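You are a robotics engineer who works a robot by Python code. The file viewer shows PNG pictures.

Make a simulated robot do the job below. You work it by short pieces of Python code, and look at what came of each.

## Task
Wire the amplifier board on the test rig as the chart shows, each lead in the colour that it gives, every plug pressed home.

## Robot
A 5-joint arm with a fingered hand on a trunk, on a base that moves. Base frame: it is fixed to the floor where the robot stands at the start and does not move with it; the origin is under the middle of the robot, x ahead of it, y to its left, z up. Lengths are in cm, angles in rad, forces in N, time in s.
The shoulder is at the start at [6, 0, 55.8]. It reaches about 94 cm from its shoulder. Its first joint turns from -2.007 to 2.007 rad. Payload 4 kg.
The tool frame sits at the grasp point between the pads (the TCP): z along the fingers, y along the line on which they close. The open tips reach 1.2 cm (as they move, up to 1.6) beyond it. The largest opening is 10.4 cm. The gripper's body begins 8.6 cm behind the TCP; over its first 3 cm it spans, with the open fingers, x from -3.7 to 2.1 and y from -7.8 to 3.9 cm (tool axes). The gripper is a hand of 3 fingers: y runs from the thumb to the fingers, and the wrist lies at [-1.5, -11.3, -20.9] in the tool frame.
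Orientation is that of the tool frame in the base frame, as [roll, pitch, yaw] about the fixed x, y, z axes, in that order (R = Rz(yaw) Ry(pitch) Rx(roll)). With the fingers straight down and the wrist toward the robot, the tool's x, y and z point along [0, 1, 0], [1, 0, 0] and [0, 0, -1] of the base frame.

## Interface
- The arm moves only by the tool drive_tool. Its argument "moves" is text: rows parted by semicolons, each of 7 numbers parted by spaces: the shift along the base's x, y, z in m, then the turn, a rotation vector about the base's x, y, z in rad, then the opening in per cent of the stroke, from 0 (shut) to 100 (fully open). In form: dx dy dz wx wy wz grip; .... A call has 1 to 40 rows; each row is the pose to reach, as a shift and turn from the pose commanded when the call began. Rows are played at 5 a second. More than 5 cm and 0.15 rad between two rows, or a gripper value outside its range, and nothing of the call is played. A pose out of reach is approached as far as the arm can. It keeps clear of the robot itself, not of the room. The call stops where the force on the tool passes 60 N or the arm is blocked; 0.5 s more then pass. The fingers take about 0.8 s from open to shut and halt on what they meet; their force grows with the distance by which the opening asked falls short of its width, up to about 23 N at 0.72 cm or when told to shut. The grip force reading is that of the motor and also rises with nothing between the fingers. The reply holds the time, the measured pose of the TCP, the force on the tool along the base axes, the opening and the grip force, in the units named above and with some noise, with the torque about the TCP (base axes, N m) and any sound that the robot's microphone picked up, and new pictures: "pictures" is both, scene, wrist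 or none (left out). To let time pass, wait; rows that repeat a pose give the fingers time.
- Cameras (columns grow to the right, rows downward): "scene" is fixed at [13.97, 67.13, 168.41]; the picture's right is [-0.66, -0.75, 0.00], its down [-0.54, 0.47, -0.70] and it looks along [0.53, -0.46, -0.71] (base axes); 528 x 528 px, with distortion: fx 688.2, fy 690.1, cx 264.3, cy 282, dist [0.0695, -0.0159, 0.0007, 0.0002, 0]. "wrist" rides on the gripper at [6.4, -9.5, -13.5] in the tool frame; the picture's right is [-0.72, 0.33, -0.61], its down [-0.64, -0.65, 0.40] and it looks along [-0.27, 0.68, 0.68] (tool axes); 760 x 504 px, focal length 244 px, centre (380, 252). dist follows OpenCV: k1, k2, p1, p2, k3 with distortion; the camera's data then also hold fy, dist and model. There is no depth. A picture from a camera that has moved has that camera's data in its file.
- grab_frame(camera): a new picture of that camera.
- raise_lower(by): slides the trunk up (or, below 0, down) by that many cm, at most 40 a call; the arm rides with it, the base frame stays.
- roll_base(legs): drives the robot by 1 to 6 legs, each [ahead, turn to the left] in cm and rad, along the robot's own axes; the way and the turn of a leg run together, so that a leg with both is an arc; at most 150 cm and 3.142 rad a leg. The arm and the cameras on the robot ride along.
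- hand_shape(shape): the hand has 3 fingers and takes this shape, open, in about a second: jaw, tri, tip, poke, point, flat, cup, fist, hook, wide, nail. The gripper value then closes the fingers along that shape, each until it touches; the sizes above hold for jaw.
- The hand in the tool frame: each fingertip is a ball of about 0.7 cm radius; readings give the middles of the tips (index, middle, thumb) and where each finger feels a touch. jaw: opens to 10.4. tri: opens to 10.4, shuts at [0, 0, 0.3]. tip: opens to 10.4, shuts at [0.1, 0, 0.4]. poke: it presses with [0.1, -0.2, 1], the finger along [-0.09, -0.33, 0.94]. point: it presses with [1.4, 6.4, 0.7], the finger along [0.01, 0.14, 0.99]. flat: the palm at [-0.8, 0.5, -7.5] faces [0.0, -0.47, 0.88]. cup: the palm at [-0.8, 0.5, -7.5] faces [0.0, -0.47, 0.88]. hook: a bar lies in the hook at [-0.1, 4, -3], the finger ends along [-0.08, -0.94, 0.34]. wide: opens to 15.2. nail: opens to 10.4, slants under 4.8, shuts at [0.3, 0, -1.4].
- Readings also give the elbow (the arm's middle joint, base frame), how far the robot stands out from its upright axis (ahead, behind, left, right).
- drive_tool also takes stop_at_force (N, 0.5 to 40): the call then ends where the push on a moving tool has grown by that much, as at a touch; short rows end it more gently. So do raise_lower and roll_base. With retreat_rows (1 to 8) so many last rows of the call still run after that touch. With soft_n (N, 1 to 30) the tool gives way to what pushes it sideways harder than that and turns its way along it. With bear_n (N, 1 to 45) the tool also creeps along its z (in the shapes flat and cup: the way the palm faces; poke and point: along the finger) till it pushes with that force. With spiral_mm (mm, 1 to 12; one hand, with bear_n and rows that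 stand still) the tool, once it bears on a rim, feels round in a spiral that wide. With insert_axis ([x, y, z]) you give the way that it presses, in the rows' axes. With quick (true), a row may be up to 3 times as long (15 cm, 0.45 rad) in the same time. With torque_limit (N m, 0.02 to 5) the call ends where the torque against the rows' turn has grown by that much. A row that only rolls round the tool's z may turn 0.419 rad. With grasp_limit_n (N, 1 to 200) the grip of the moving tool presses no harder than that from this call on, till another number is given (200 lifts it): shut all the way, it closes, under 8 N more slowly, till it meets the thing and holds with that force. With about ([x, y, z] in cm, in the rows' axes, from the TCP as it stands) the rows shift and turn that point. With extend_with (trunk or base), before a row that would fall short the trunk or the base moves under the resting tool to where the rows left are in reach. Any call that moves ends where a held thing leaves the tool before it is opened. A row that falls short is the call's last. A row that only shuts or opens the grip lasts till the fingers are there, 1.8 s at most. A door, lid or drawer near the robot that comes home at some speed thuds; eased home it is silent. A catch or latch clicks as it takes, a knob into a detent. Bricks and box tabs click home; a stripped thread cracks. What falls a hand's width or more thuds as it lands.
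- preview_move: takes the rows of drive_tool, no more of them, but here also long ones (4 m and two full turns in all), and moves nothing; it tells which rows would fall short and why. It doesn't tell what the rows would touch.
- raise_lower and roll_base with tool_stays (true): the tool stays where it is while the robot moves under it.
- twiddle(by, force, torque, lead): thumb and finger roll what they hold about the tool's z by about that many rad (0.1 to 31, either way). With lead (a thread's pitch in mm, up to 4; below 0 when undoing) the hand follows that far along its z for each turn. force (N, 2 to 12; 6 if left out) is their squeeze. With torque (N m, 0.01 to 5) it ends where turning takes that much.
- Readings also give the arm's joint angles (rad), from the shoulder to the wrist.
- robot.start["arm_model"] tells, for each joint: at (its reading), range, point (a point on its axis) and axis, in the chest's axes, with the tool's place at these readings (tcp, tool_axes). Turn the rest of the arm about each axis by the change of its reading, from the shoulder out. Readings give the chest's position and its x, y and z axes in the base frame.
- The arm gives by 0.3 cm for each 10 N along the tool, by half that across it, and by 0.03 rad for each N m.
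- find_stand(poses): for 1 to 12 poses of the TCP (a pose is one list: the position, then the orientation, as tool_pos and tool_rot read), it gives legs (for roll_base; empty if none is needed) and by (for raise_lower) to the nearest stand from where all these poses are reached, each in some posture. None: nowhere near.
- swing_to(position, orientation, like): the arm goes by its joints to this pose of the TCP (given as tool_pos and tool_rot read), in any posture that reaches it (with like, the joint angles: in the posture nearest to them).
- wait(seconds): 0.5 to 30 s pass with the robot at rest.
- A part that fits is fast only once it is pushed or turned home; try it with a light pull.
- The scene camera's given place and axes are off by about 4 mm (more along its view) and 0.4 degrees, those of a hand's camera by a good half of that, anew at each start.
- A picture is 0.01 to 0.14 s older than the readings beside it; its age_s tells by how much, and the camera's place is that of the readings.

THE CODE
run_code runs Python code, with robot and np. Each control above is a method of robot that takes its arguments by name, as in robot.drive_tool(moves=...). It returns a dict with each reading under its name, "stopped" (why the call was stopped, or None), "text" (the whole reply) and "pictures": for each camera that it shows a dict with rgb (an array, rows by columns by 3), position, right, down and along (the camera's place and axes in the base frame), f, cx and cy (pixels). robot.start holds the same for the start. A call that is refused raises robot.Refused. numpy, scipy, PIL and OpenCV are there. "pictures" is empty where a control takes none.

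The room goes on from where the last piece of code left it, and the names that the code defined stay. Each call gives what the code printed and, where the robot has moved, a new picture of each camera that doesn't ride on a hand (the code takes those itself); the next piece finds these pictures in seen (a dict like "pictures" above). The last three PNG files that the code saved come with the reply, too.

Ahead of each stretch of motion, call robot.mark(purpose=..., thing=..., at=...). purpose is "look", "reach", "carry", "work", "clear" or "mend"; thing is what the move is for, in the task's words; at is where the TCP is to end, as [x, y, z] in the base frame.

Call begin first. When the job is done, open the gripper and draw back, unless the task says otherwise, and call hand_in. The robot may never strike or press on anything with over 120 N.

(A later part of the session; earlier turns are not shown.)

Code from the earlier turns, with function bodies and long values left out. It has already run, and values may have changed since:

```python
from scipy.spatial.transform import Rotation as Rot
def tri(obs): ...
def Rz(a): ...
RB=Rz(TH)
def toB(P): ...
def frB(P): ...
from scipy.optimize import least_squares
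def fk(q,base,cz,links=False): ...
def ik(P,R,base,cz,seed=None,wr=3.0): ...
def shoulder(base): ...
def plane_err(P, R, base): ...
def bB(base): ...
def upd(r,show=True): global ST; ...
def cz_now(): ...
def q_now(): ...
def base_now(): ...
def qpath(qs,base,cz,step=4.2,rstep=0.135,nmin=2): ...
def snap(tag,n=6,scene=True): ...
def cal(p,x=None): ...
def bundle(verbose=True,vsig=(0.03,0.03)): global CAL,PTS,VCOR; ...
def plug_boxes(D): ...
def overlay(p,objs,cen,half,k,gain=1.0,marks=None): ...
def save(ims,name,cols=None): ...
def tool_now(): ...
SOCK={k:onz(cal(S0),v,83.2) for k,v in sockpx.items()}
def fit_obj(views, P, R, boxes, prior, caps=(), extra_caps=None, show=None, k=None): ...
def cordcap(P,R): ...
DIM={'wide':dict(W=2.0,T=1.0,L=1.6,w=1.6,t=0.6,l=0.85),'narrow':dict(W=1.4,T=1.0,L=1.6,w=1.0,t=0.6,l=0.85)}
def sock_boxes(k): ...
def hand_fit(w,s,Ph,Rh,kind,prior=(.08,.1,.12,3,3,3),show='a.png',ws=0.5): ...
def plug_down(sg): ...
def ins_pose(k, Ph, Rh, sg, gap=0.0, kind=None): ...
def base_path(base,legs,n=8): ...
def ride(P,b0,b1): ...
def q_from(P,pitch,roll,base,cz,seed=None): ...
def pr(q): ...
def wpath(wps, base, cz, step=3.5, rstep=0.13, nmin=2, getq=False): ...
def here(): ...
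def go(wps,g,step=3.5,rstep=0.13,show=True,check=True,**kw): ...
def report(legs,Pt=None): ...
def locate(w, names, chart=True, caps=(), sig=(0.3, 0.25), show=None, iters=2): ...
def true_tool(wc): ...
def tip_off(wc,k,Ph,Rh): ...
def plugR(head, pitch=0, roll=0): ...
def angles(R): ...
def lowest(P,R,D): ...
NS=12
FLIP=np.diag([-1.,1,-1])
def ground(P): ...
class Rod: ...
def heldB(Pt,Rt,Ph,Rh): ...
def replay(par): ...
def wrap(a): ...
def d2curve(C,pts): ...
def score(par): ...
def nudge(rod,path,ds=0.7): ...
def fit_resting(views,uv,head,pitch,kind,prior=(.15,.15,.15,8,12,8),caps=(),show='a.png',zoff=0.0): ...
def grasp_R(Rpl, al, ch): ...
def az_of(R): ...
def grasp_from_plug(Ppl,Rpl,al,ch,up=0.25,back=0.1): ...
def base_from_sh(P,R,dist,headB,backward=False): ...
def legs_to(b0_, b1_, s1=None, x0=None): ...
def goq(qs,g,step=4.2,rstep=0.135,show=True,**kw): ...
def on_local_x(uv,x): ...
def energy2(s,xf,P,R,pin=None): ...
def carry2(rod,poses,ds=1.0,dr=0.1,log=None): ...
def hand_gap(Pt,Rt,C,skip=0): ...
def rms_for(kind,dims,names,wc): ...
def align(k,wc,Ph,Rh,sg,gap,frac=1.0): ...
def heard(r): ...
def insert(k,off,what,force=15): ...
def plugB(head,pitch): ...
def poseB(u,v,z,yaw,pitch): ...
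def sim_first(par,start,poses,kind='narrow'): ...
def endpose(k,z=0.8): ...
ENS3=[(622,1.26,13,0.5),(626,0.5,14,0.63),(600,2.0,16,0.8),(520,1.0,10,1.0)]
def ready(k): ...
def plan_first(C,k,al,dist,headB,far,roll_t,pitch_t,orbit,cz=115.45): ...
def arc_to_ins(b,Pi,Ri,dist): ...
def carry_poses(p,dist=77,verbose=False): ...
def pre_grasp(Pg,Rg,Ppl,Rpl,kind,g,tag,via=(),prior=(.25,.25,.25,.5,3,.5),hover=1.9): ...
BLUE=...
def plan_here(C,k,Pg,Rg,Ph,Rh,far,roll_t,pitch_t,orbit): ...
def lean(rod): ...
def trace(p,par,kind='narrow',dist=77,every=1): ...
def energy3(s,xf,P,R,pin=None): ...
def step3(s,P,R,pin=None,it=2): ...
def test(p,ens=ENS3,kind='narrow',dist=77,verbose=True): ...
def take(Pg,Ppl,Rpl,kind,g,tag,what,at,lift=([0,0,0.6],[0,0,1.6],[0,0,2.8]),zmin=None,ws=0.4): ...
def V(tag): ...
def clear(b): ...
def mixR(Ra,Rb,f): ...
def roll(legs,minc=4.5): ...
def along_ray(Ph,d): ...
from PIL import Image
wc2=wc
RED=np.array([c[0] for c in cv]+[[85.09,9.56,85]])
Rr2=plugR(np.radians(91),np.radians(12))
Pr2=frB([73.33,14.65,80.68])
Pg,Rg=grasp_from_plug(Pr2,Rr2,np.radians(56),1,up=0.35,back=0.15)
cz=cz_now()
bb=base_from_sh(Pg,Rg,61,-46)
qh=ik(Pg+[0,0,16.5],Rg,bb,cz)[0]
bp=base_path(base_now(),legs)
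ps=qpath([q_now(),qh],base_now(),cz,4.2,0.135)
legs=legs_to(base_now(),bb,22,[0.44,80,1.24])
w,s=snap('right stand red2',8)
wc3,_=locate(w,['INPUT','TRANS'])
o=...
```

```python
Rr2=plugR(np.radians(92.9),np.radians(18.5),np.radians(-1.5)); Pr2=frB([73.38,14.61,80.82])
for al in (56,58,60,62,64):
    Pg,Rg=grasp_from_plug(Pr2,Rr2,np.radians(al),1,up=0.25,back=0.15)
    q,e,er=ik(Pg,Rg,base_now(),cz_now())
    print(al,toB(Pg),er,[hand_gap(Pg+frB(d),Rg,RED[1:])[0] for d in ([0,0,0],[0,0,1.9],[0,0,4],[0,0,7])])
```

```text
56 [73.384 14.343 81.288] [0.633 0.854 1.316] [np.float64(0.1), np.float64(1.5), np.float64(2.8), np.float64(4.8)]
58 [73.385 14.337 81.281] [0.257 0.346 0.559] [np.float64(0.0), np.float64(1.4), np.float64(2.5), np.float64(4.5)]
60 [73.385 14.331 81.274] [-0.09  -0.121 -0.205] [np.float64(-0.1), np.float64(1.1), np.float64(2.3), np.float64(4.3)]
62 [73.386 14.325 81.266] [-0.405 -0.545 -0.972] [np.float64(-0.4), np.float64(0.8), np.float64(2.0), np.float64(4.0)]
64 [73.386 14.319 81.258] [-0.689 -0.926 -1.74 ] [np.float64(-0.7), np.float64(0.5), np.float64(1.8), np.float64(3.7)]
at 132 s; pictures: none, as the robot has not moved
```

```python
Pg,Rg=grasp_from_plug(Pr2,Rr2,np.radians(60),1,up=0.25,back=0.15)
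robot.mark(purpose='reach',thing='free plug of the red lead',at=[float(x) for x in Pg])
Pr2b,Rr2b=pre_grasp(Pg,Rg,Pr2,Rr2,'narrow',29,'pre red2',prior=(.25,.25,.25,2,3,2))
```

```text
rows 5 stopped None off target (bench) [-0.388 -0.125 -0.044] [ 0.259  0.157 -0.042]
wrist says [73.201 14.559 80.82 ] [92.898 18.098 -1.14 ] was [73.38 14.61 80.82] [92.9 18.5 -1.5] [10.6]
at 134 s; pictures: scene, a.png
```

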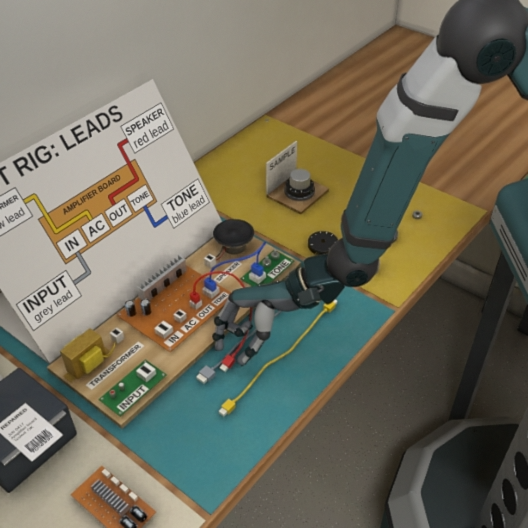

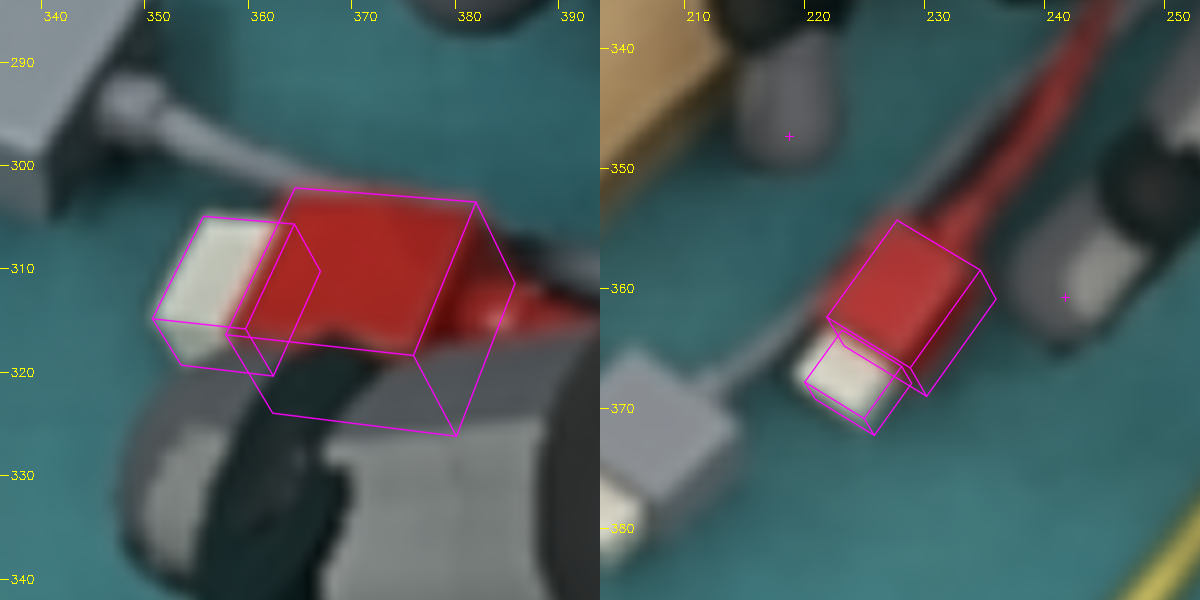

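```python
Pg,Rg=grasp_from_plug(Pr2b,Rr2b,np.radians(60),1,up=0.25,back=0.15)
Ph5,Rh5=take(Pg,Pr2b,Rr2b,'narrow',29,'red2','free red plug to SPEAKER',SOCK['SPK']+[0,0,3],zmin=81.2)
```

```text
None [0.348 0.085 0.101] [None, None, [-0.61, -2.46, 1.24]] [-1.0, 0.5, -0.1]
pinch in plug axes (w,t,d) [-0.184  0.373 -0.079] [92.587 18.795  0.258]
1.22 23.0 [[0.15, 0.69, 0.38], None, [0.02, -0.68, 0.23]]
None 1.17 22.5 [[0.23, 0.82, 0.24], None, [-0.05, -0.72, 0.18]] [[0.14, 1.15, 0.29], [-0.84, -0.29, -5.78], [-0.08, -1.1, 0.21]]
moved in hand [ 0.041  0.082 -0.006  2.79   4.07  -4.845] sd [0.028 0.03  0.023 0.76  1.026 1.274] [17.0, 11.1]
at 138 s; pictures: scene, b.png, a.png
```

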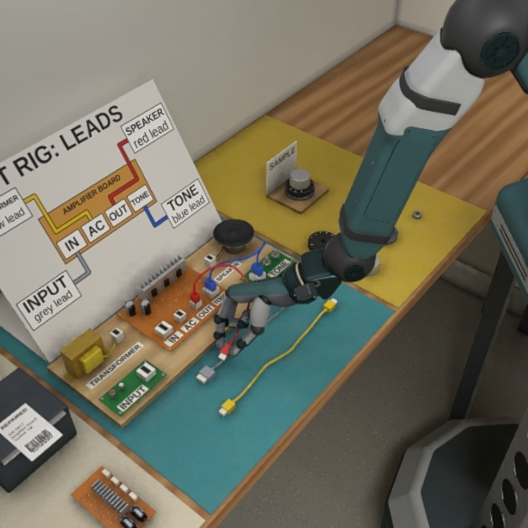

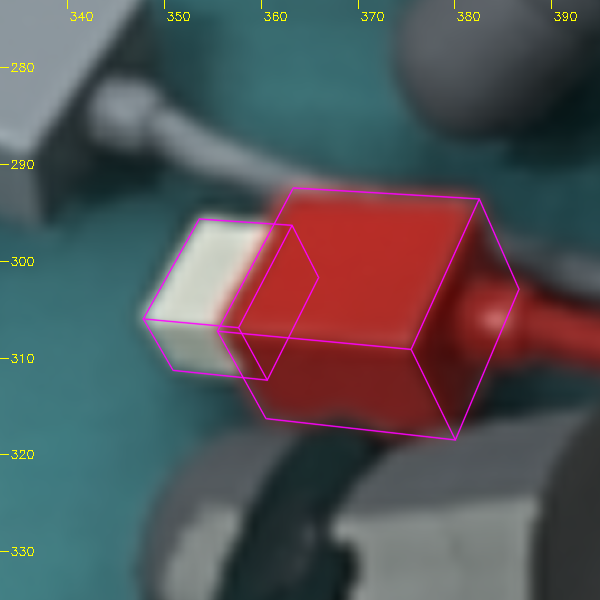

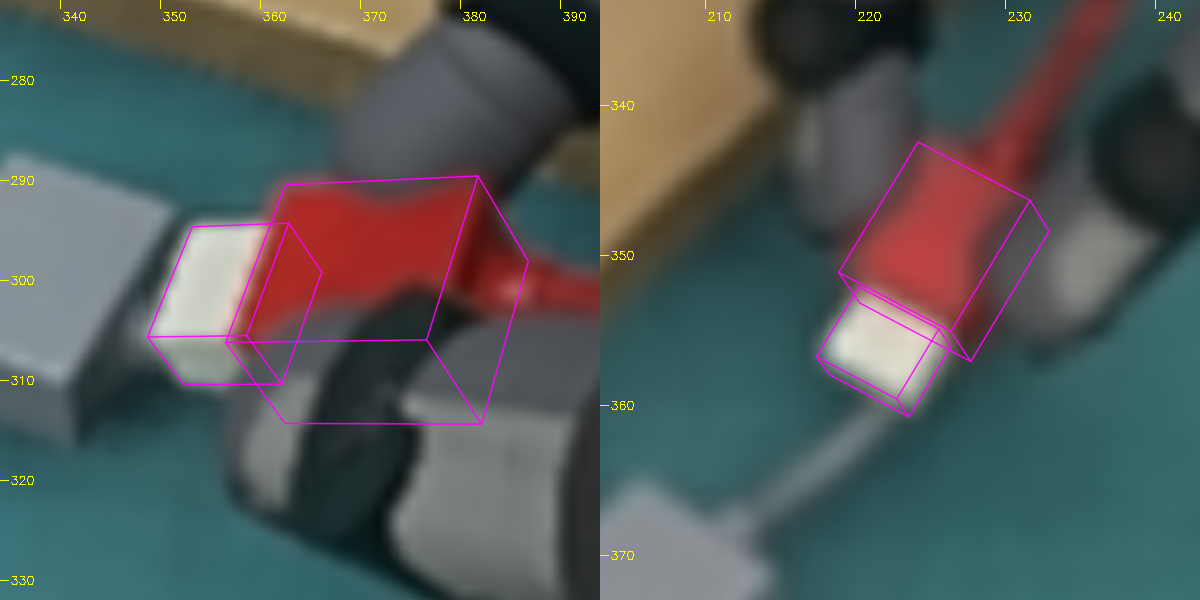

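```python
def rod_from_curve(par,kind,Pfix,Rfix,C,Pfree,Rfree):
    # C: points from the fixed plug's back to the free plug's back (bench)
    from scipy.interpolate import CubicSpline
    rod=Rod(par,kind); C=np.array(C); t=np.r_[0,np.cumsum(np.linalg.norm(np.diff(C,axis=0),axis=1))]; f=CubicSpline(t,C); pts=f(np.linspace(0,t[-1],NS+1)); print('curve length',t[-1])
    F=Rfix@FLIP; x=[]
    for d in list(np.diff(pts,axis=0))+[Rfree[:,2]]:
        d=F.T@d/np.linalg.norm(d); ax=np.cross([0,0,1],d); a=np.arctan2(np.linalg.norm(ax),d[2]); rv=ax/max(np.linalg.norm(ax),1e-9)*a; x.append(rv); F=F@Rot.from_rotvec(rv).as_matrix()
    M=F.T@Rfree; tw=np.arctan2(M[1,0],M[0,0]); tw=(tw+np.pi/2)%np.pi-np.pi/2; print('twist',np.degrees(tw))
    G=Rfix@FLIP; Fs=[G]
    for rv in x: Fs.append(Fs[-1]@Rot.from_rotvec(rv).as_matrix())
    Fs=[F_@Rz(tw*i/(NS+1)) for i,F_ in enumerate(Fs)]
    rod.x=np.array([Rot.from_matrix(a.T@b_).as_rotvec() for a,b_ in zip(Fs,Fs[1:])])
    Rf=Rfree if np.trace(Fs[-1].T@Rfree)>0 else Rfree@Rz(np.pi)
    rod.step(Pfix,Rfix,pin=(Pfree,Rf),it=3); return rod
Pfix=toB(SOCK['OUT'])+[0,0,0.8]; Rfix=RB.T@plug_down(1)
C=np.array([[85.09,9.56,84.6],[84.9,9.4,86.4],[84,8.7,88.3]]+RED[:-1][::-1].tolist())
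rodR=rod_from_curve(ENS3[0],'narrow',Pfix,Rfix,C,toB(Pr2),RB.T@Rr2)
print(rodR.prev[:NS+1].round(1).tolist())
Pi,Ri=ins_pose('SPK',Ph5,Rh5,1); print(toB(Pi),np.degrees(az_of(Ri)),toB(Ri[:,2]))
b=base_now(); cz=cz_now()
for dist,hd in ((72,-140),(76,-140),(80,-140),(76,-130),(80,-130),(80,-120)):
    bb=base_from_sh(Pi,Ri,dist,hd); print(dist,hd,bB(bb),clear(bb),ik(Pi,Ri,bb,cz)[0])
print(here())
```

```text
curve length 24.445978871901538
twist 11.249624230160613
[[85.1, 9.6, 84.6], [84.8, 9.3, 86.6], [83.9, 8.5, 88.3], [82.5, 7.5, 89.4], [80.7, 6.6, 89.7], [78.8, 6.0, 89.3], [77.0, 5.8, 88.3], [75.5, 6.2, 86.9], [74.4, 7.1, 85.4], [73.8, 8.5, 84.0], [73.5, 10.1, 82.7], [73.4, 11.9, 81.8], [73.4, 13.9, 81.1]]
[90.411  0.598 84.969] [-1848.076  2407.582] [ 0.036 -0.457 -0.889]
72 -140 [  36.73    42.373 -140.   ] [-0.219 81.578 16.801 62.695] [-1.881  1.016  1.503 -0.215 -0.657]
76 -140 [  33.347   44.508 -140.   ] [ 3.164 83.712 17.134 64.97 ] [-1.881  1.105  1.303 -0.104 -0.657]
80 -140 [  29.965   46.643 -140.   ] [ 6.546 85.847 17.804 67.406] [-1.881  1.217  1.061  0.027 -0.657]
76 -130 [  32.608   45.248 -130.   ] [ 4.298 86.646 17.045 68.101] [-1.706  1.105  1.303 -0.104 -0.657]
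80 -130 [  29.225   47.382 -130.   ] [ 7.68  88.781 17.802 70.3  ] [-1.706  1.217  1.061  0.027 -0.657]
80 -120 [  28.368   47.982 -120.   ] [ 9.563 91.729 18.005 73.67 ] [-1.532  1.217  1.061  0.027 -0.657]
(array([70.147, 26.618, 83.98 ]), np.float64(2.1942788673717204), np.float64(0.9483187757653321))
at 138 s; pictures: none, as the robot has not moved
```

```python
Pmid=frB([76,16,90])
for dist in (76,78,80,82):
    leg=arc_to_ins(b,Pi,Ri,dist); bp=base_path(b,[leg],10)
    print(dist,leg,bB(bp[-1]),np.min([clear(x) for x in bp],0),ik(Pi,Ri,bp[-1],cz)[0])
    print([toB(ride(Pmid,b,x))[:2].round(1).tolist() for x in bp[::2]])
for hd in (-125,-135):
  bb=base_from_sh(Pi,Ri,80,hd)
  for s1 in (-30,-45,-60):
    legs=legs_to(b,bb,s1,[-0.7,-40,-0.7]); bp=base_path(b,legs,6)
    print(hd,np.round(legs,2).tolist(),np.min([clear(x) for x in bp],0),[toB(ride(Pmid,b,x))[:2].round(1).tolist() for x in bp[::2]])
```

```text
76 [-81.009  -1.64 ] [  31.245   45.841 -139.841] [ 5.268 14.172 17.507  5.01 ] [-1.878  1.171  1.16  -0.026 -0.657]
[[76.0, 16.0], [77.9, 11.4], [78.2, 6.5], [76.8, 1.7], [74.1, -2.4], [70.1, -5.3]]
78 [-81.778  -1.586] [  29.339   47.149 -136.77 ] [ 7.229 14.172 17.885  5.01 ] [-1.824  1.233  1.027  0.044 -0.657]
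[[76.0, 16.0], [77.4, 12.1], [77.6, 8.0], [76.5, 4.1], [74.2, 0.7], [70.9, -1.9]]
80 [-82.607  -1.534] [  27.429   48.437 -133.796] [ 9.252 14.172 18.389  5.01 ] [-1.772  1.308  0.87   0.126 -0.657]
[[76.0, 16.0], [77.0, 12.8], [77.0, 9.5], [76.0, 6.4], [74.1, 3.7], [71.5, 1.6]]
82 [-83.493  -1.484] [  25.514   49.708 -130.916] [11.329 14.172 19.011  5.01 ] [-1.722  1.408  0.663  0.233 -0.657]
[[76.0, 16.0], [76.6, 13.5], [76.4, 11.0], [75.5, 8.6], [73.9, 6.6], [71.9, 5.2]]
-125 [[-30.0, -0.7], [-49.9, -0.68]] [ 8.531 14.172 17.879  5.01 ] [[76.0, 16.0], [78.4, 11.6], [79.8, 6.7], [79.9, 1.6], [79.3, 3.8], [79.1, 6.0], [79.5, 8.2]]
-125 [[-45.0, -0.95], [-35.56, -0.43]] [ 8.531 14.172 17.879  5.01 ] [[76.0, 16.0], [78.2, 11.0], [78.8, 5.5], [77.6, 0.1], [77.9, 2.9], [78.5, 5.6], [79.5, 8.2]]
-125 [[-60.0, -1.2], [-21.22, -0.18]] [ 8.531 14.172 17.879  5.01 ] [[76.0, 16.0], [78.0, 10.5], [77.6, 4.6], [75.0, -0.7], [76.3, 2.4], [77.8, 5.3], [79.5, 8.2]]
-135 [[-30.0, -0.61], [-51.2, -0.94]] [ 7.017 14.172 17.777  5.01 ] [[76.0, 16.0], [77.4, 13.2], [78.1, 10.1], [78.3, 7.0], [77.3, 3.9], [75.3, 1.2], [72.7, -0.7]]
-135 [[-45.0, -0.9], [-36.36, -0.66]] [ 7.017 14.172 17.777  5.01 ] [[76.0, 16.0], [77.6, 12.0], [78.0, 7.8], [77.1, 3.6], [76.0, 1.9], [74.5, 0.4], [72.7, -0.7]]
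-135 [[-60.0, -1.18], [-21.51, -0.37]] [ 7.017 14.172 17.777  5.01 ] [[76.0, 16.0], [77.8, 10.9], [77.4, 5.5], [75.0, 0.7], [74.3, 0.1], [73.5, -0.3], [72.7, -0.7]]
at 138 s; pictures: none, as the robot has not moved
```

```python
def opt_orbit(b,Pi,Ri,anchor,Pm0,vmin,dmax,x0,dist=(76,81),umax=80,extra=None):
    def f(x):
        legs=[[x[0],x[1]],[x[2],x[3]]]; bp=base_path(b,legs,5); e=bp[-1]; Pm=frB([x[4],x[5],90])
        T=np.array([toB(ride(Pm,b,y))[:2] for y in bp]); d=np.linalg.norm(shoulder(e)[:2]-Pi[:2])
        q1=q_from(Pi,*prI,e,cz)[0]
        return np.r_[20*plane_err(Pi,Ri,e),3*max(0,d-dist[1]),3*max(0,dist[0]-d),50*max(0,abs(q1)-1.85),
             2*np.maximum(0,vmin-T[:,1]),2*np.maximum(0,np.linalg.norm(T-anchor,axis=1)-dmax),2*np.maximum(0,T[:,0]-umax),3*np.maximum(0,6.5-np.array([clear(y)[[0,1,2]].min() for y in bp])),
             0.05*(abs(x[0])+abs(x[2])),0.15*(x[4:6]-Pm0),0.01*(x[0]-x[2])]
    s_=least_squares(f,np.r_[x0,Pm0],x_scale=[10,.2,10,.2,2,2]); x=s_.x; legs=[[x[0],x[1]],[x[2],x[3]]]; bp=base_path(b,legs,5); Pm=frB([x[4],x[5],90])
    print('cost',round(s_.cost,1),np.round(legs,3).tolist(),'Pm',x[4:6].round(1),'end',bB(bp[-1]),'clear',np.min([clear(y) for y in bp],0),'q',ik(Pi,Ri,bp[-1],cz))
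    print('   ',[toB(ride(Pm,b,y))[:2].round(1).tolist() for y in bp]); return legs,x[4:6]
bb=base_from_sh(Pi,Ri,80,-130); prI=pr(ik(Pi,Ri,bb,cz)[0]); print(prI)
for x0 in ([-40,-0.6,-40,-0.7],[-60,-0.9,-20,-0.4]):
    legs,Pm=opt_orbit(b,Pi,Ri,np.array([85.1,9.6]),np.array([75,17]),13,16.5,x0)
```

```text
(np.float64(2.3043411061678705), np.float64(-0.6567530464253111))
!! unreachable [90.411  0.598 84.969] [-1.615  1.625  0.214  0.465 -0.657] 5.680267559405528
!! unreachable [90.411  0.598 84.969] [-1.615  1.625  0.214  0.465 -0.657] 5.680269167127868
!! unreachable [90.411  0.598 84.969] [-1.615  1.625  0.214  0.465 -0.657] 5.680265376813058
!! unreachable [90.411  0.598 84.969] [-1.615  1.625  0.214  0.465 -0.657] 5.680268165485327
!! unreachable [90.411  0.598 84.969] [-1.615  1.625  0.214  0.465 -0.657] 5.680266898422793
!! unreachable [90.411  0.598 84.969] [-1.615  1.625  0.214  0.465 -0.657] 5.680267559405528
!! unreachable [90.411  0.598 84.969] [-1.615  1.625  0.214  0.465 -0.657] 5.680267559405528
!! unreachable [90.411  0.598 84.969] [-1.955  0.897  2.566 -1.158 -0.657] 1804.6315584514537
!! unreachable [90.411  0.598 84.969] [-0.264  1.627  0.214  0.463 -0.657] 3.594263720314782
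cost 8.5 [[-2.367, -0.173], [-77.979, -1.222]] Pm [72.1 19.5] end [  27.151   48.742 -125.793] clear [10.111 14.172 18.393  5.01 ] q (array([-1.633,  1.29 ,  0.907,  0.107, -0.657]), np.float64(4.667904130475912e-08), array([-0.002,  0.001, -0.002]))
    [[72.1, 19.5], [73.3, 18.3], [74.5, 17.0], [75.7, 15.7], [76.8, 14.4], [77.8, 13.0], [78.2, 13.2], [78.7, 13.3], [79.1, 13.3], [79.6, 13.2], [80.0, 13.0]]
!! unreachable [90.411  0.598 84.969] [-1.619  1.623  0.214  0.467 -0.657] 9.218489013365101
!! unreachable [90.411  0.598 84.969] [-1.619  1.623  0.214  0.467 -0.657] 9.218491674915068
!! unreachable [90.411  0.598 84.969] [-1.619  1.623  0.214  0.467 -0.657] 9.218486694051473
!! unreachable [90.411  0.598 84.969] [-1.619  1.623  0.214  0.467 -0.657] 9.21848921752798
!! unreachable [90.411  0.598 84.969] [-1.619  1.623  0.214  0.467 -0.657] 9.218488766391399
!! unreachable [90.411  0.598 84.969] [-1.619  1.623  0.214  0.467 -0.657] 9.218489013365101
!! unreachable [90.411  0.598 84.969] [-1.619  1.623  0.214  0.467 -0.657] 9.218489013365101
!! unreachable [90.411  0.598 84.969] [ 0.098  1.615  0.214  0.475 -0.657] 32.476366069367465
cost 10.0 [[-83.808, -1.468], [-0.0, 0.244]] Pm [69.6 16. ] end [  24.91    50.128 -116.03 ] clear [11.994 14.172 19.217  5.01 ] q (array([-1.462,  1.362,  0.758,  0.185, -0.657]), np.float64(3.864232354620684e-08), array([-0.002,  0.001, -0.002]))
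    [[69.6, 16.0], [70.3, 15.6], [70.9, 15.0], [71.2, 14.3], [71.4, 13.5], [71.3, 12.7], [73.0, 15.0], [74.7, 17.4], [76.2, 19.8], [77.7, 22.4], [79.0, 25.0]]
at 138 s; pictures: none, as the robot has not moved
```

```python
def sim_carry(rod,Ph,Rh,b,Pm,pit,rol,legs,Pi,Ri,vias,others=(),fr=None):
    cz=cz_now(); h=here()
    ps1=wpath([h,(frB(Pm),pit,rol)],b,cz)
    bp=base_path(b,legs,8); be=bp[-1]
    ps2=[(ride(ps1[-1][0],b,x),Rz(x[2]-b[2])@ps1[-1][1]) for x in bp[1:]]
    a1,r1=pr(ik(Pi,Ri,be,cz)[0])
    W=[(ps2[-1][0],pit,rol)]+[(frB(P),pit+(a1-pit)*f,rol+(r1-rol)*f) for P,f in vias]+[(Pi+[0,0,1.3+0.85*0],a1,r1)]
    ps3=wpath(W,be,cz)+[(Pi-[0,0,0.85],Ri)]
    ps=[tool_now()]+ps1+ps2+ps3; log=[]
    r=carry2(rod,[heldB(*x,Ph,Rh) for x in ps],log=log)
    for i,(x,(C,F)) in enumerate(zip(ps,log)):
        if i%2==0 or i==len(ps)-1:
            P_,R_=heldB(*x,Ph,Rh); print(i,P_.round(1),angles(RB@R_).round(),'mid',C[4].round(1),C[8].round(1),'zmin',C[1:-1,2].min().round(1),'F',np.round(np.linalg.norm(F),1),'gap own',hand_gap(*x,C,skip=1),[hand_gap(*x,O)[0] for O in others])
    return r,log
leg=arc_to_ins(b,Pi,Ri,80.5); print(leg)
r5,log5=sim_carry(rodR,Ph5,Rh5,b,[75,22.5,89.5],2.3,0.15,[leg],Pi,Ri,[([85,13.5,89],0.6),([89.3,8,88.5],0.9),([90.4,2.5,87.5],1)],[BLUE])
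```

```text
[-82.823  -1.522]
0 [73.6 14.6 83.5] [97. 22. -3.] mid [81.8  6.4 90.7] [74.9  6.9 87.8] zmin 84.6 F 30.3 gap own (np.float64(0.0), 4) [np.float64(4.2)]
2 [73.9 16.1 84.6] [101.  28.  -7.] mid [82.1  7.  91.2] [75.2  8.5 89.1] zmin 85.9 F 30.2 gap own (np.float64(0.1), 4) [np.float64(5.7)]
4 [74.4 18.5 86.2] [109.  39. -11.] mid [82.6  8.2 91.9] [75.9 11.3 91.4] zmin 86.6 F 30.0 gap own (np.float64(0.2), 5) [np.float64(7.6)]
6 [74.8 21.  87.9] [117.  49. -15.] mid [83.2  9.7 92.4] [77.3 14.3 93.4] zmin 86.6 F 28.1 gap own (np.float64(0.3), 5) [np.float64(10.5)]
8 [75.1 22.5 89. ] [123.  56. -17.] mid [83.6 10.8 92.4] [78.5 16.3 94.4] zmin 86.6 F 26.7 gap own (np.float64(0.5), 5) [np.float64(12.7)]
10 [78.6 18.6 89. ] [101.  56. -17.] mid [85.4  8.9 92.7] [80.2 12.9 95.6] zmin 86.6 F 28.8 gap own (np.float64(0.1), 4) [np.float64(10.7)]
12 [80.3 13.7 89. ] [ 79.  56. -17.] mid [86.8  7.4 92.2] [81.2  8.2 95.8] zmin 86.6 F 29.6 gap own (np.float64(0.1), 4) [np.float64(7.5)]
14 [80.1  8.5 89. ] [ 58.  56. -17.] mid [87.   6.6 91.8] [81.8  3.9 95.5] zmin 86.6 F 29.4 gap own (np.float64(0.1), 5) [np.float64(2.8)]
16 [78.   3.7 89. ] [ 36.  56. -17.] mid [85.5  6.3 91.9] [80.8  1.8 95.7] zmin 86.6 F 31.3 gap own (np.float64(-0.7), 5) [np.float64(-0.2)]
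18 [79.8  8.7 88.9] [ 43.  62. -20.] mid [86.6  7.6 92.3] [81.2  5.7 96.3] zmin 86.6 F 30.2 gap own (np.float64(-0.4), 6) [np.float64(2.9)]
20 [82.9 12.8 88.8] [ 52.  70. -24.] mid [88.   8.2 92.1] [83.6  9.6 96.6] zmin 86.6 F 30.4 gap own (np.float64(0.1), 4) [np.float64(6.0)]
22 [86.7 11.9 88.5] [ 59.  81. -28.] mid [90.2  8.1 90.5] [88.7  9.7 96.2] zmin 86.5 F 29.4 gap own (np.float64(0.0), 4) [np.float64(5.5)]
24 [89.9  5.9 87.9] [ 60.  88. -32.] mid [91.5  9.7 88.8] [94.2  6.9 94.1] zmin 86.5 F 24.1 gap own (np.float64(-0.1), 6) [np.float64(2.7)]
26 [90.4  1.4 86.8] [-122.   90.  147.] mid [89.9  9.5 90.9] [92.3  3.9 94.5] zmin 86.6 F 26.8 gap own (np.float64(-2.1), 7) [np.float64(2.4)]
28 [90.4  0.2 83.8] [167.  90.  77.] mid [88.2  8.2 91.9] [90.1  1.4 92.5] zmin 86.6 F 32.2 gap own (np.float64(-1.6), 7) [np.float64(2.3)]
at 138 s; pictures: none, as the robot has not moved
```

```python
bb=base_from_sh(Pi,Ri,81.5,-125.5)
for s1 in (-6,-10,-15):
    legs=legs_to(b,bb,s1,[-0.3,-68,-1.1]); bp=base_path(b,legs,5)
    print(np.round(legs,3).tolist(),np.min([clear(x) for x in bp],0),[toB(ride(frB([72.5,21,90]),b,x))[:2].round(1).tolist() for x in bp])
legs=legs_to(b,bb,-10,[-0.3,-68,-1.1])
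r5,log5=sim_carry(rodR,Ph5,Rh5,b,[72.5,21,89.5],2.3,0.15,legs,Pi,Ri,[([85.5,15.5,89],0.6),([90,9,88.5],0.9),([90.4,2.5,87.5],1)],[BLUE])
```

```text
[[-6.0, -0.251], [-74.007, -1.138]] [ 9.706 14.172 18.251  5.01 ] [[72.5, 21.0], [74.0, 19.6], [75.4, 18.1], [76.8, 16.5], [78.1, 14.8], [79.3, 13.1], [79.8, 13.4], [80.5, 13.4], [81.1, 13.4], [81.7, 13.2], [82.2, 12.9]]
[[-10.0, -0.32], [-70.149, -1.07]] [ 9.706 14.172 18.251  5.01 ] [[72.5, 21.0], [74.1, 19.5], [75.6, 17.9], [77.0, 16.3], [78.2, 14.5], [79.4, 12.7], [79.9, 13.0], [80.5, 13.1], [81.1, 13.2], [81.6, 13.1], [82.2, 12.9]]
[[-15.0, -0.405], [-65.325, -0.985]] [ 9.706 14.172 18.251  5.01 ] [[72.5, 21.0], [74.2, 19.5], [75.7, 17.8], [77.1, 16.0], [78.4, 14.1], [79.5, 12.1], [80.0, 12.4], [80.5, 12.7], [81.0, 12.9], [81.6, 12.9], [82.2, 12.9]]
0 [73.6 14.6 83.5] [97. 22. -3.] mid [81.8  6.4 90.7] [74.9  6.9 87.8] zmin 84.6 F 30.3 gap own (np.float64(0.0), 4) [np.float64(4.2)]
2 [73.4 15.8 84.6] [102.  28.  -7.] mid [82.   7.  91.1] [75.   8.3 89.1] zmin 85.9 F 29.5 gap own (np.float64(0.1), 4) [np.float64(5.7)]
4 [73.1 17.8 86.2] [110.  39. -11.] mid [82.4  8.1 91.8] [75.4 10.7 91.3] zmin 86.6 F 28.8 gap own (np.float64(0.2), 5) [np.float64(8.1)]
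6 [72.8 19.7 87.9] [118.  49. -15.] mid [82.7  9.5 92.2] [76.2 13.4 93.3] zmin 86.6 F 27.0 gap own (np.float64(0.4), 5) [np.float64(10.8)]
8 [72.6 21.  89. ] [124.  56. -17.] mid [82.9 10.6 92.2] [76.8 15.2 94.2] zmin 86.6 F 26.1 gap own (np.float64(0.6), 5) [np.float64(12.8)]
10 [74.6 19.1 89. ] [119.  56. -17.] mid [84.1  9.8 92.6] [78.1 13.7 95.1] zmin 86.6 F 27.3 gap own (np.float64(0.3), 4) [np.float64(11.0)]
12 [76.4 17.1 89. ] [115.  56. -17.] mid [85.3  9.  92.7] [79.3 11.9 95.6] zmin 86.6 F 28.2 gap own (np.float64(0.1), 4) [np.float64(9.3)]
14 [78.1 14.9 89. ] [110.  56. -17.] mid [86.5  8.5 92.5] [80.6  9.9 95.8] zmin 86.6 F 28.8 gap own (np.float64(0.0), 4) [np.float64(7.7)]
16 [79.5 12.6 89. ] [105.  56. -17.] mid [87.6  8.1 92.2] [82.1  7.8 95.9] zmin 86.6 F 29.0 gap own (np.float64(0.0), 4) [np.float64(6.3)]
18 [80.2 12.9 89. ] [ 90.  56. -17.] mid [87.4  7.8 92.2] [81.8  7.7 95.8] zmin 86.6 F 28.6 gap own (np.float64(0.1), 4) [np.float64(7.0)]
20 [80.8 13.  89. ] [ 75.  56. -17.] mid [87.1  7.4 92.1] [81.6  7.7 95.8] zmin 86.6 F 29.0 gap own (np.float64(0.1), 5) [np.float64(6.8)]
22 [81.6 13.  89. ] [ 59.  56. -17.] mid [86.9  7.1 92.1] [81.4  7.7 95.7] zmin 86.6 F 29.5 gap own (np.float64(0.2), 4) [np.float64(6.4)]
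24 [82.2 12.7 89. ] [ 44.  56. -17.] mid [86.6  6.8 92.1] [81.2  7.7 95.8] zmin 86.6 F 30.1 gap own (np.float64(0.2), 4) [np.float64(5.7)]
26 [82.8 14.5 88.9] [ 49.  62. -19.] mid [86.8  7.6 92.3] [81.9  9.9 96.1] zmin 86.6 F 30.0 gap own (np.float64(0.2), 4) [np.float64(7.5)]
28 [84.1 15.4 88.8] [ 55.  70. -23.] mid [87.5  8.1 92.2] [83.9 11.5 96.5] zmin 86.6 F 30.2 gap own (np.float64(0.1), 4) [np.float64(8.6)]
30 [86.5 14.5 88.5] [ 60.  79. -28.] mid [89.1  8.1 91.5] [87.4 11.6 96.5] zmin 86.5 F 30.0 gap own (np.float64(0.0), 5) [np.float64(8.0)]
32 [90.1  8.4 88.1] [ 61.  87. -31.] mid [91.7  8.5 88.1] [94.7  7.2 93.5] zmin 86.4 F 24.6 gap own (np.float64(-0.6), 0) [np.float64(4.0)]
34 [90.4  3.1 87.4] [ 59.  90. -33.] mid [90.8  9.8 89.9] [93.7  5.3 94.3] zmin 86.5 F 24.5 gap own (np.float64(-0.7), 6) [np.float64(2.3)]
36 [90.4  0.2 85.9] [-122.   90.  148.] mid [89.4  8.9 91.3] [91.6  2.6 94. ] zmin 86.6 F 28.0 gap own (np.float64(-2.3), 7) [np.float64(2.7)]
37 [90.4  0.2 83.8] [167.  90.  77.] mid [88.2  8.2 91.9] [90.1  1.4 92.5] zmin 86.6 F 32.1 gap own (np.float64(-1.6), 7) [np.float64(2.3)]
at 138 s; pictures: none, as the robot has not moved
```

```python
robot.mark(purpose='carry',thing='free red plug to SPEAKER',at=[float(x) for x in Pi])
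go([(frB([72.5,21,89.5]),2.3,0.15)],0,show=False); print(ST['width'],ST.get('touch'))
legs=legs_to(base_now(),bb,-10,[-0.3,-68,-1.1]); report(legs); roll(legs)
w,s=snap('left stand red2',8)
Image.fromarray(np.clip(w['rgb'],0,255).astype(np.uint8)).resize((1520,1008)).save('a.png')
print(toB(tool_now()[0]), ik(Pi,Ri,base_now(),cz_now()),ST['force'])
```

```text
rows 8 stopped None off target (bench) [-0.159 -0.002  0.221] [-0.035 -0.137  0.231]
1.16 [[0.25, 0.77, 0.31], None, [0.05, -0.57, 0.2]]
legs [[-10.0, -0.319], [-70.163, -1.07]] end [  27.584   48.471 -125.5  ] min clear [ 9.706 14.16  18.251  4.996]
tool path [[72.3, 21.0], [74.3, 19.1], [76.1, 17.1], [77.8, 15.0], [79.2, 12.7], [79.9, 13.1], [80.7, 13.3], [81.4, 13.3], [82.2, 13.0]]
None base [  28.158   48.286 -126.424] planned [  27.584   48.471 -125.5  ] 1.13 [[0.2, 0.88, 0.22], None, [0.1, -0.6, 0.21]] []
[82.416 11.829 89.679] (array([-1.642,  1.252,  0.988,  0.065, -0.658]), np.float64(1.2287911487083744e-06), array([-0.055,  0.023, -0.061])) [-1.0, 0.7, 0.0]
at 146 s; pictures: scene, a.png
```

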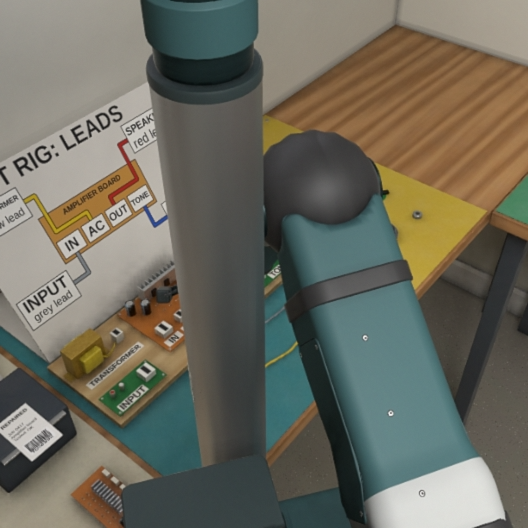

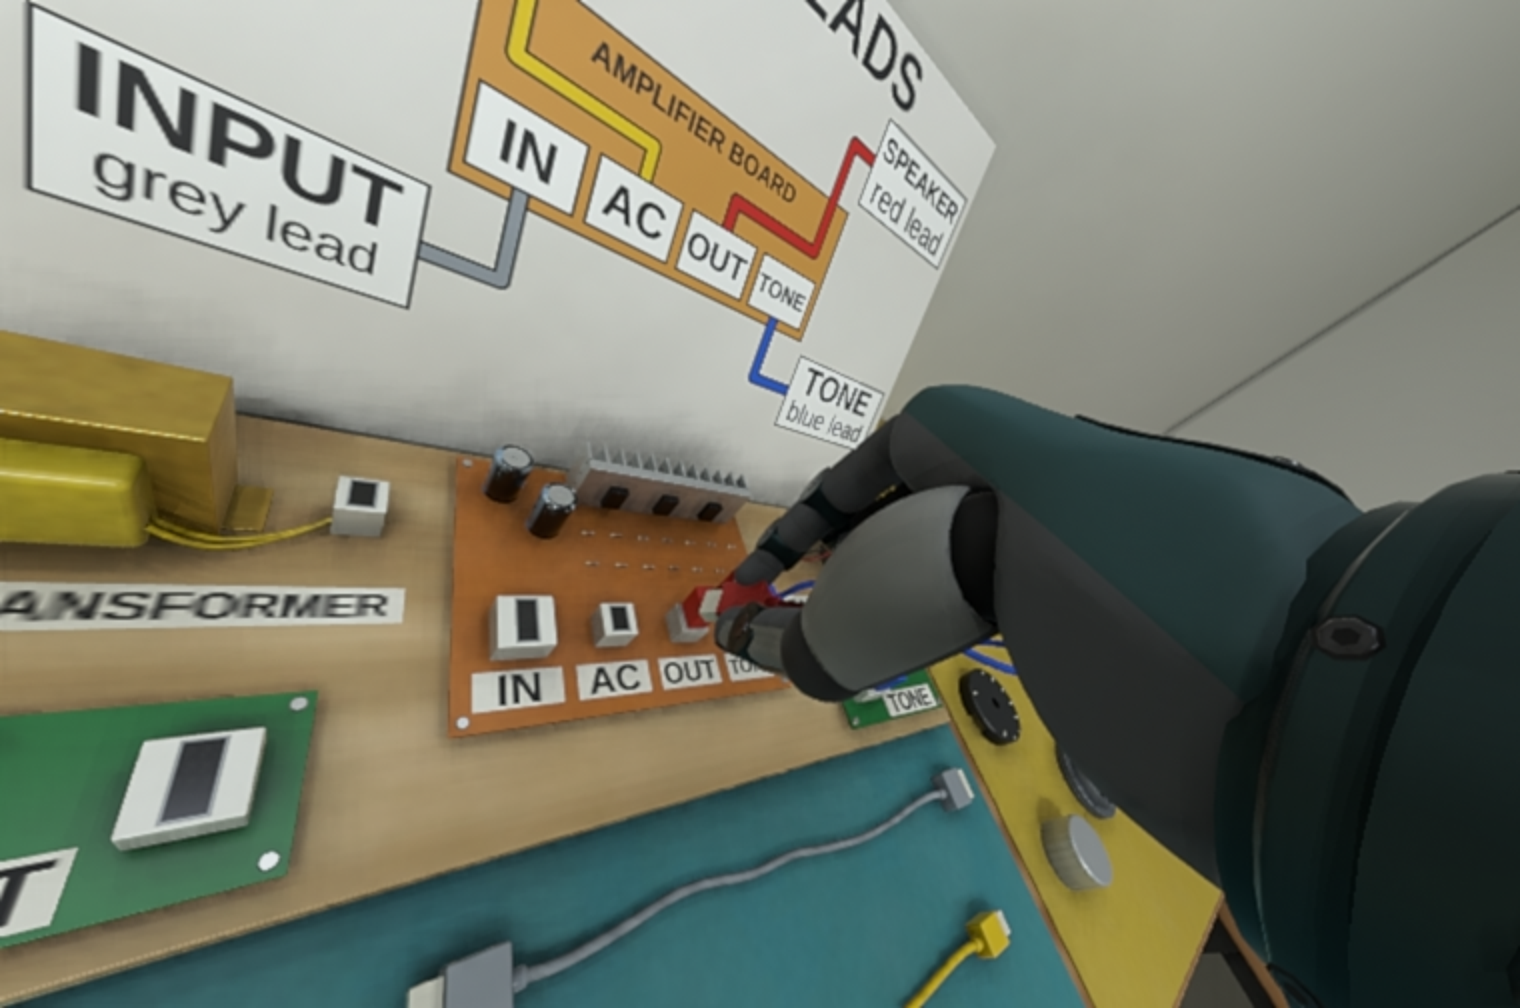

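```python
Ph5b,Rh5b=hand_fit(w,None,Ph5,Rh5,'narrow',prior=(.05,.08,.1,3,5,3))
wc4,_=locate(w,['IN','AC','TRANS','INPUT'])
for nm,a,b_ in (('cap1',(256,229),(311,240.5)),('cap2',(279.5,249),(306,263)),('sinkL',(294,225),(329,256)),('sinkR',(372,238),(347,313))):
    t=tri([(wc4,a),(wc2,b_)]); print(nm,toB(t[0]),np.round(t[1],1).tolist())
```

```text
moved in hand [-0.032  0.056 -0.057 -1.3    5.153  0.903] sd [0.038 0.048 0.038 0.874 1.461 1.69 ] [12.5]
view shift (bench) [ 0.128 -0.006 -0.047] turn [ 0.036  0.037 -0.078] res {'s_IN': [0.1, 0.3], 's_AC': [0.3, 0.3], 's_TRANS': [-0.1, -0.2], 's_INPUT': [0.2, -0.7], 'c_spk': [0.0, 0.0], 'c_red': [0.1, -0.0], 'c_amp': [-0.0, 0.1], 'c_IN': [-0.2, 0.0], 'c_AC': [0.0, 0.1], 'c_OUT': [0.1, 0.2], 'c_TO': [0.1, 0.1], 'c_inp': [-0.6, -0.1], 'c_tone': [0.2, 0.1], 'c_grey': [-0.1, -0.0], 'c_blue': [0.2, 0.1]}
cap1 [92.108 17.832 84.271] [[0.0, 0.5], [0.3, -0.2]]
cap2 [90.679 15.761 83.773] [[0.0, 0.0], [0.0, -0.0]]
sinkL [93.87  14.253 84.257] [[-0.2, -1.7], [-1.2, 0.9]]
sinkR [93.397  4.761 84.916] [[0.0, 0.6], [0.4, -0.3]]
at 146 s; pictures: a.png
```

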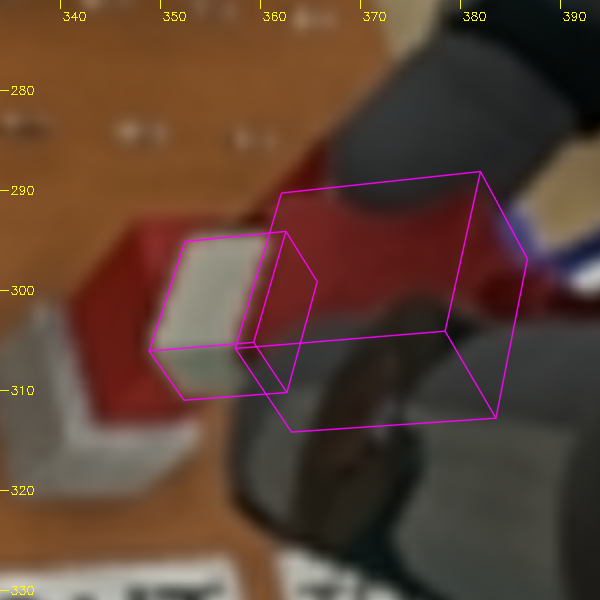

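```python
Pi,Ri=ins_pose('SPK',Ph5,Rh5,1,1.3)
a1,r1=pr(ik(Pi,Ri,base_now(),cz_now())[0]); h=here(); pit,rol=h[1],h[2]
W=[(frB(P),pit+(a1-pit)*f,rol+(r1-rol)*f) for P,f in [([85.8,15,89],0.6),([90,9,88.5],0.9),([90.4,2.8,87.6],1)]]+[(Pi,a1,r1)]
robot.mark(purpose='carry',thing='free red plug to SPEAKER',at=[float(x) for x in Pi])
go(W,0,step=3.0,show=False); print(ST['width'],ST.get('touch'),ST['force'])
w,s=snap('hover SPK',8)
Image.fromarray(np.clip(w['rgb'],0,255).astype(np.uint8)).resize((1520,1008)).save('b.png')
```

```text
rows 13 stopped None off target (bench) [ 0.13   0.13  -0.114] [-0.263  0.122  0.144]
1.01 [[0.13, 0.77, 0.31], None, [0.14, -0.64, 0.18]] [-0.9, 1.6, 0.4]
at 150 s; pictures: scene, b.png
```

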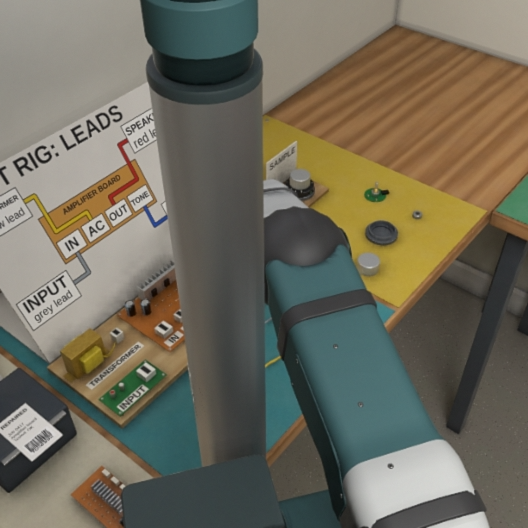

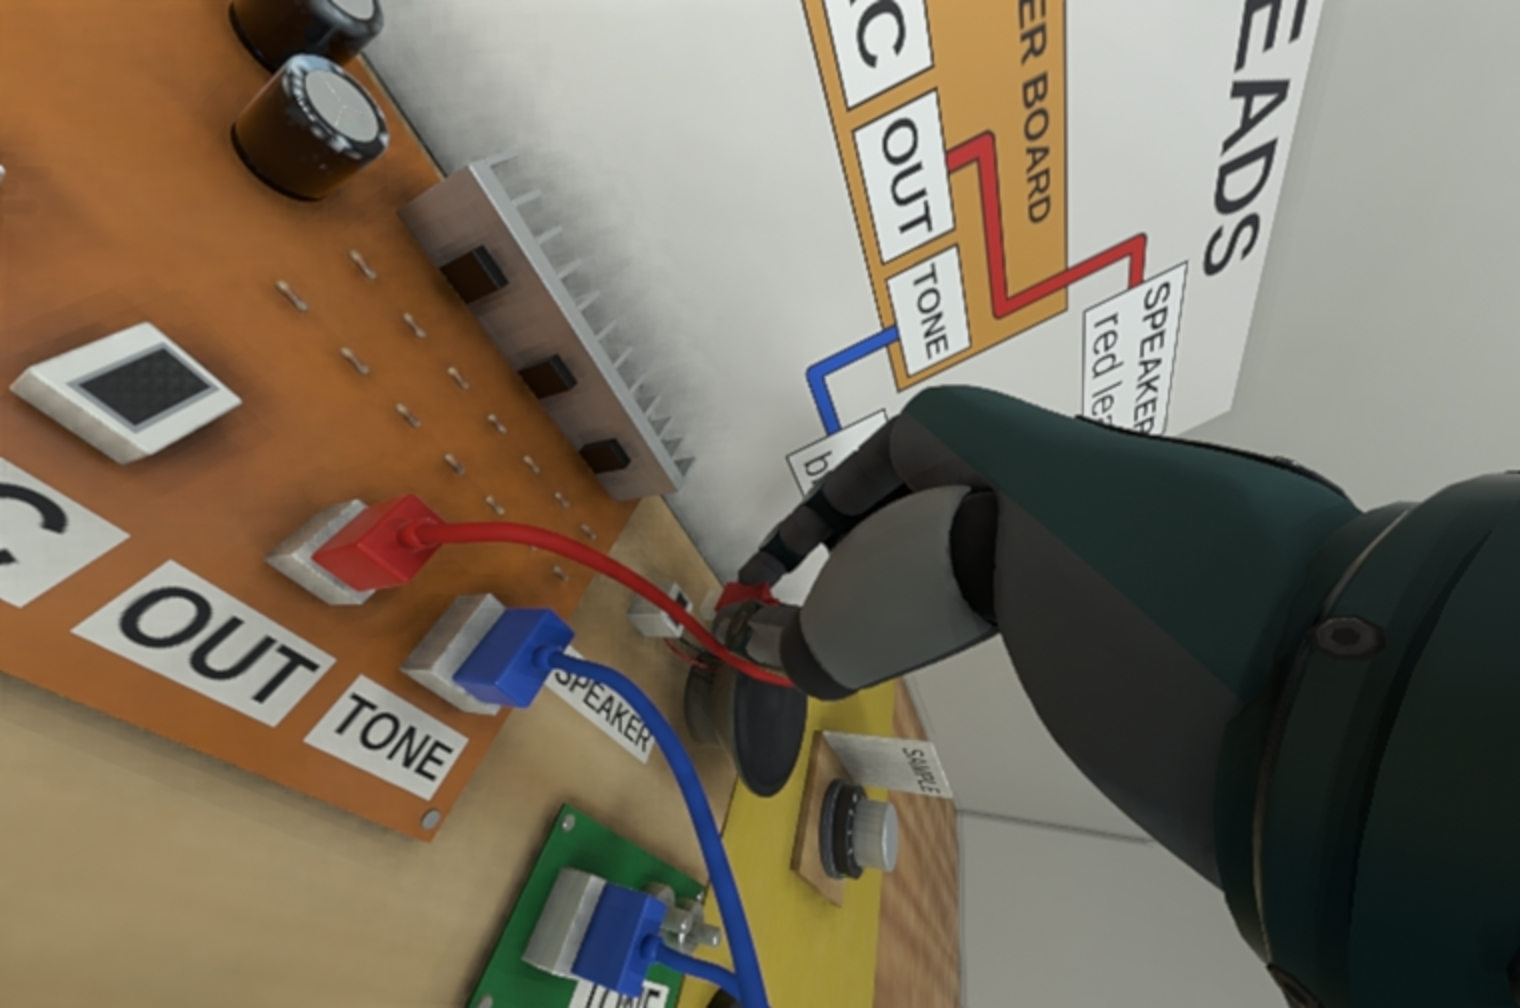

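```python
wc5,obs=locate(w,['AC'])
print(ST['fingertips'])
P,R=true_tool(wc5)
ob=[(P+R@Ph5,R@Rh5,plug_boxes(DIM['narrow']),(255,0,255)),(SOCK['SPK'],RB,[b_[:2] for b_ in sock_boxes('SPK')],(0,255,0))]
cen=(P+R@Ph5+SOCK['SPK'])/2
save([overlay(wc5,ob,cen,42,9,gain=2.0),overlay(wc5,[],cen,42,9,gain=2.0)],'a.png')
```

```text
view shift (bench) [-0.018 -0.119  0.079] turn [ 0.066  0.117 -0.061] res {'s_AC': [-0.0, 0.0], 'c_red': [-0.1, 0.1], 'c_OUT': [-0.0, 0.0], 'c_TO': [-0.0, 0.0], 'c_blue': [0.2, -0.1]}
[[0.14, 1.04, 0.4], [-0.84, -0.29, -5.78], [0.12, -1.09, 0.26]]
at 150 s; pictures: a.png
```

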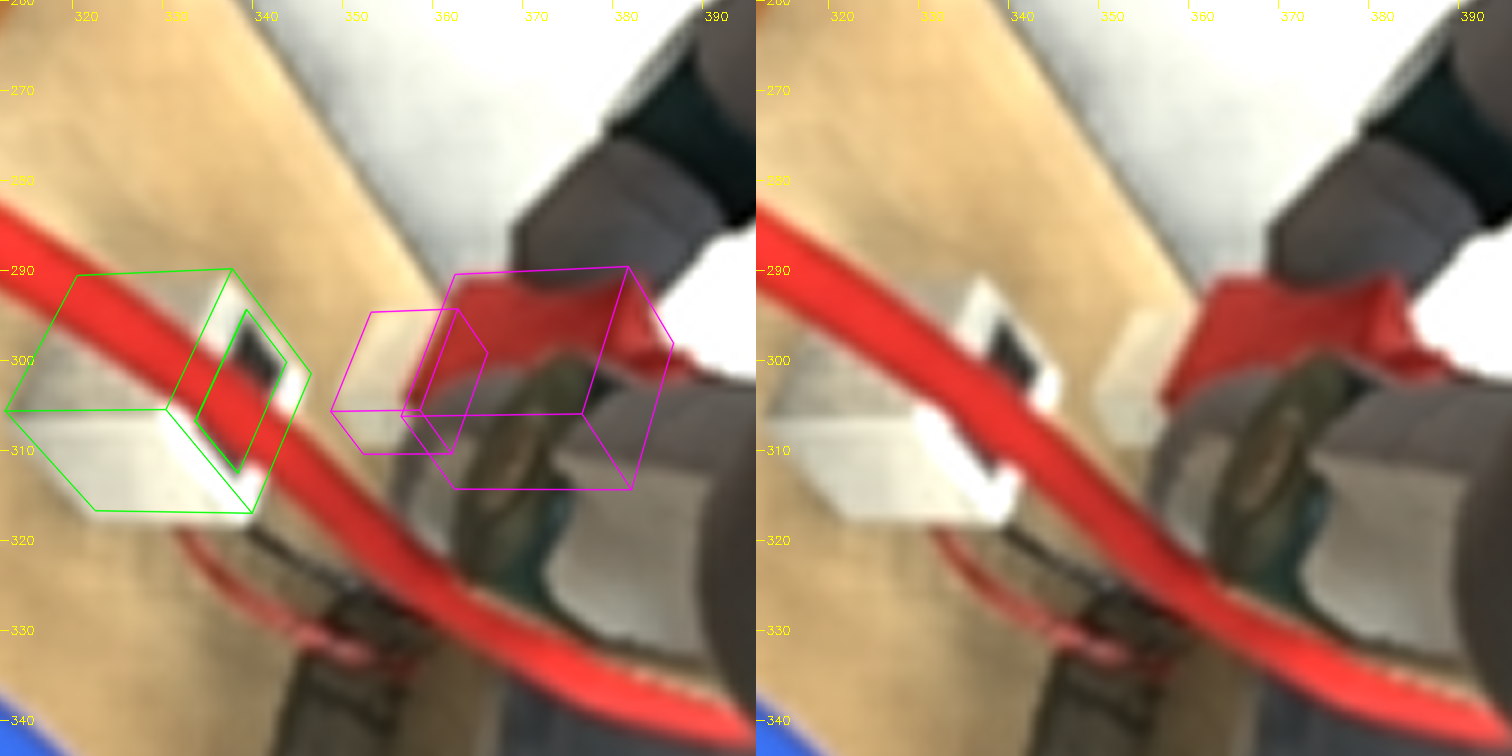

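```python
def raycap(p,uvs,d=9.0,rpx=7):
    pts=[p['position']+d*(p['along']+p['right']*(u-p['cx'])/p['f']+p['down']*(v-p['cy'])/p['f']) for u,v in uvs]
    return [(a,b_,rpx*d/p['f']) for a,b_ in zip(pts,pts[1:])]
cc=raycap(cal(w),[(300,280),(312,287.5),(337,305),(358,326),(376,335)],rpx=6)
wc5,obs=locate(w,['AC','SPK'],caps=cc,show='b.png')
Ph5b,Rh5b=hand_fit(w,None,Ph5,Rh5,'narrow',prior=(.08,.08,.1,3,5,3),show='a.png')
print(tip_off(wc5,'SPK',Ph5,Rh5),tip_off(wc5,'SPK',Ph5b,Rh5b))
```

```text
view shift (bench) [-0.016 -0.131  0.084] turn [ 0.018  0.145 -0.08 ] res {'s_AC': [-0.2, 0.1], 's_SPK': [0.5, -0.9], 'c_red': [-0.0, 0.1], 'c_OUT': [-0.1, 0.1], 'c_TO': [-0.0, 0.1], 'c_blue': [0.2, -0.0]}
moved in hand [ 0.031 -0.049  0.014  1.07  -1.41  -0.512] sd [0.051 0.059 0.048 2.25  2.466 2.636] [7.2]
(array([ 0.079, -0.001,  1.242]), array([-0.195,  0.175,  0.048])) (array([ 0.088, -0.08 ,  1.229]), array([-1.263, -1.234,  0.564]))
at 150 s; pictures: b.png, a.png
```

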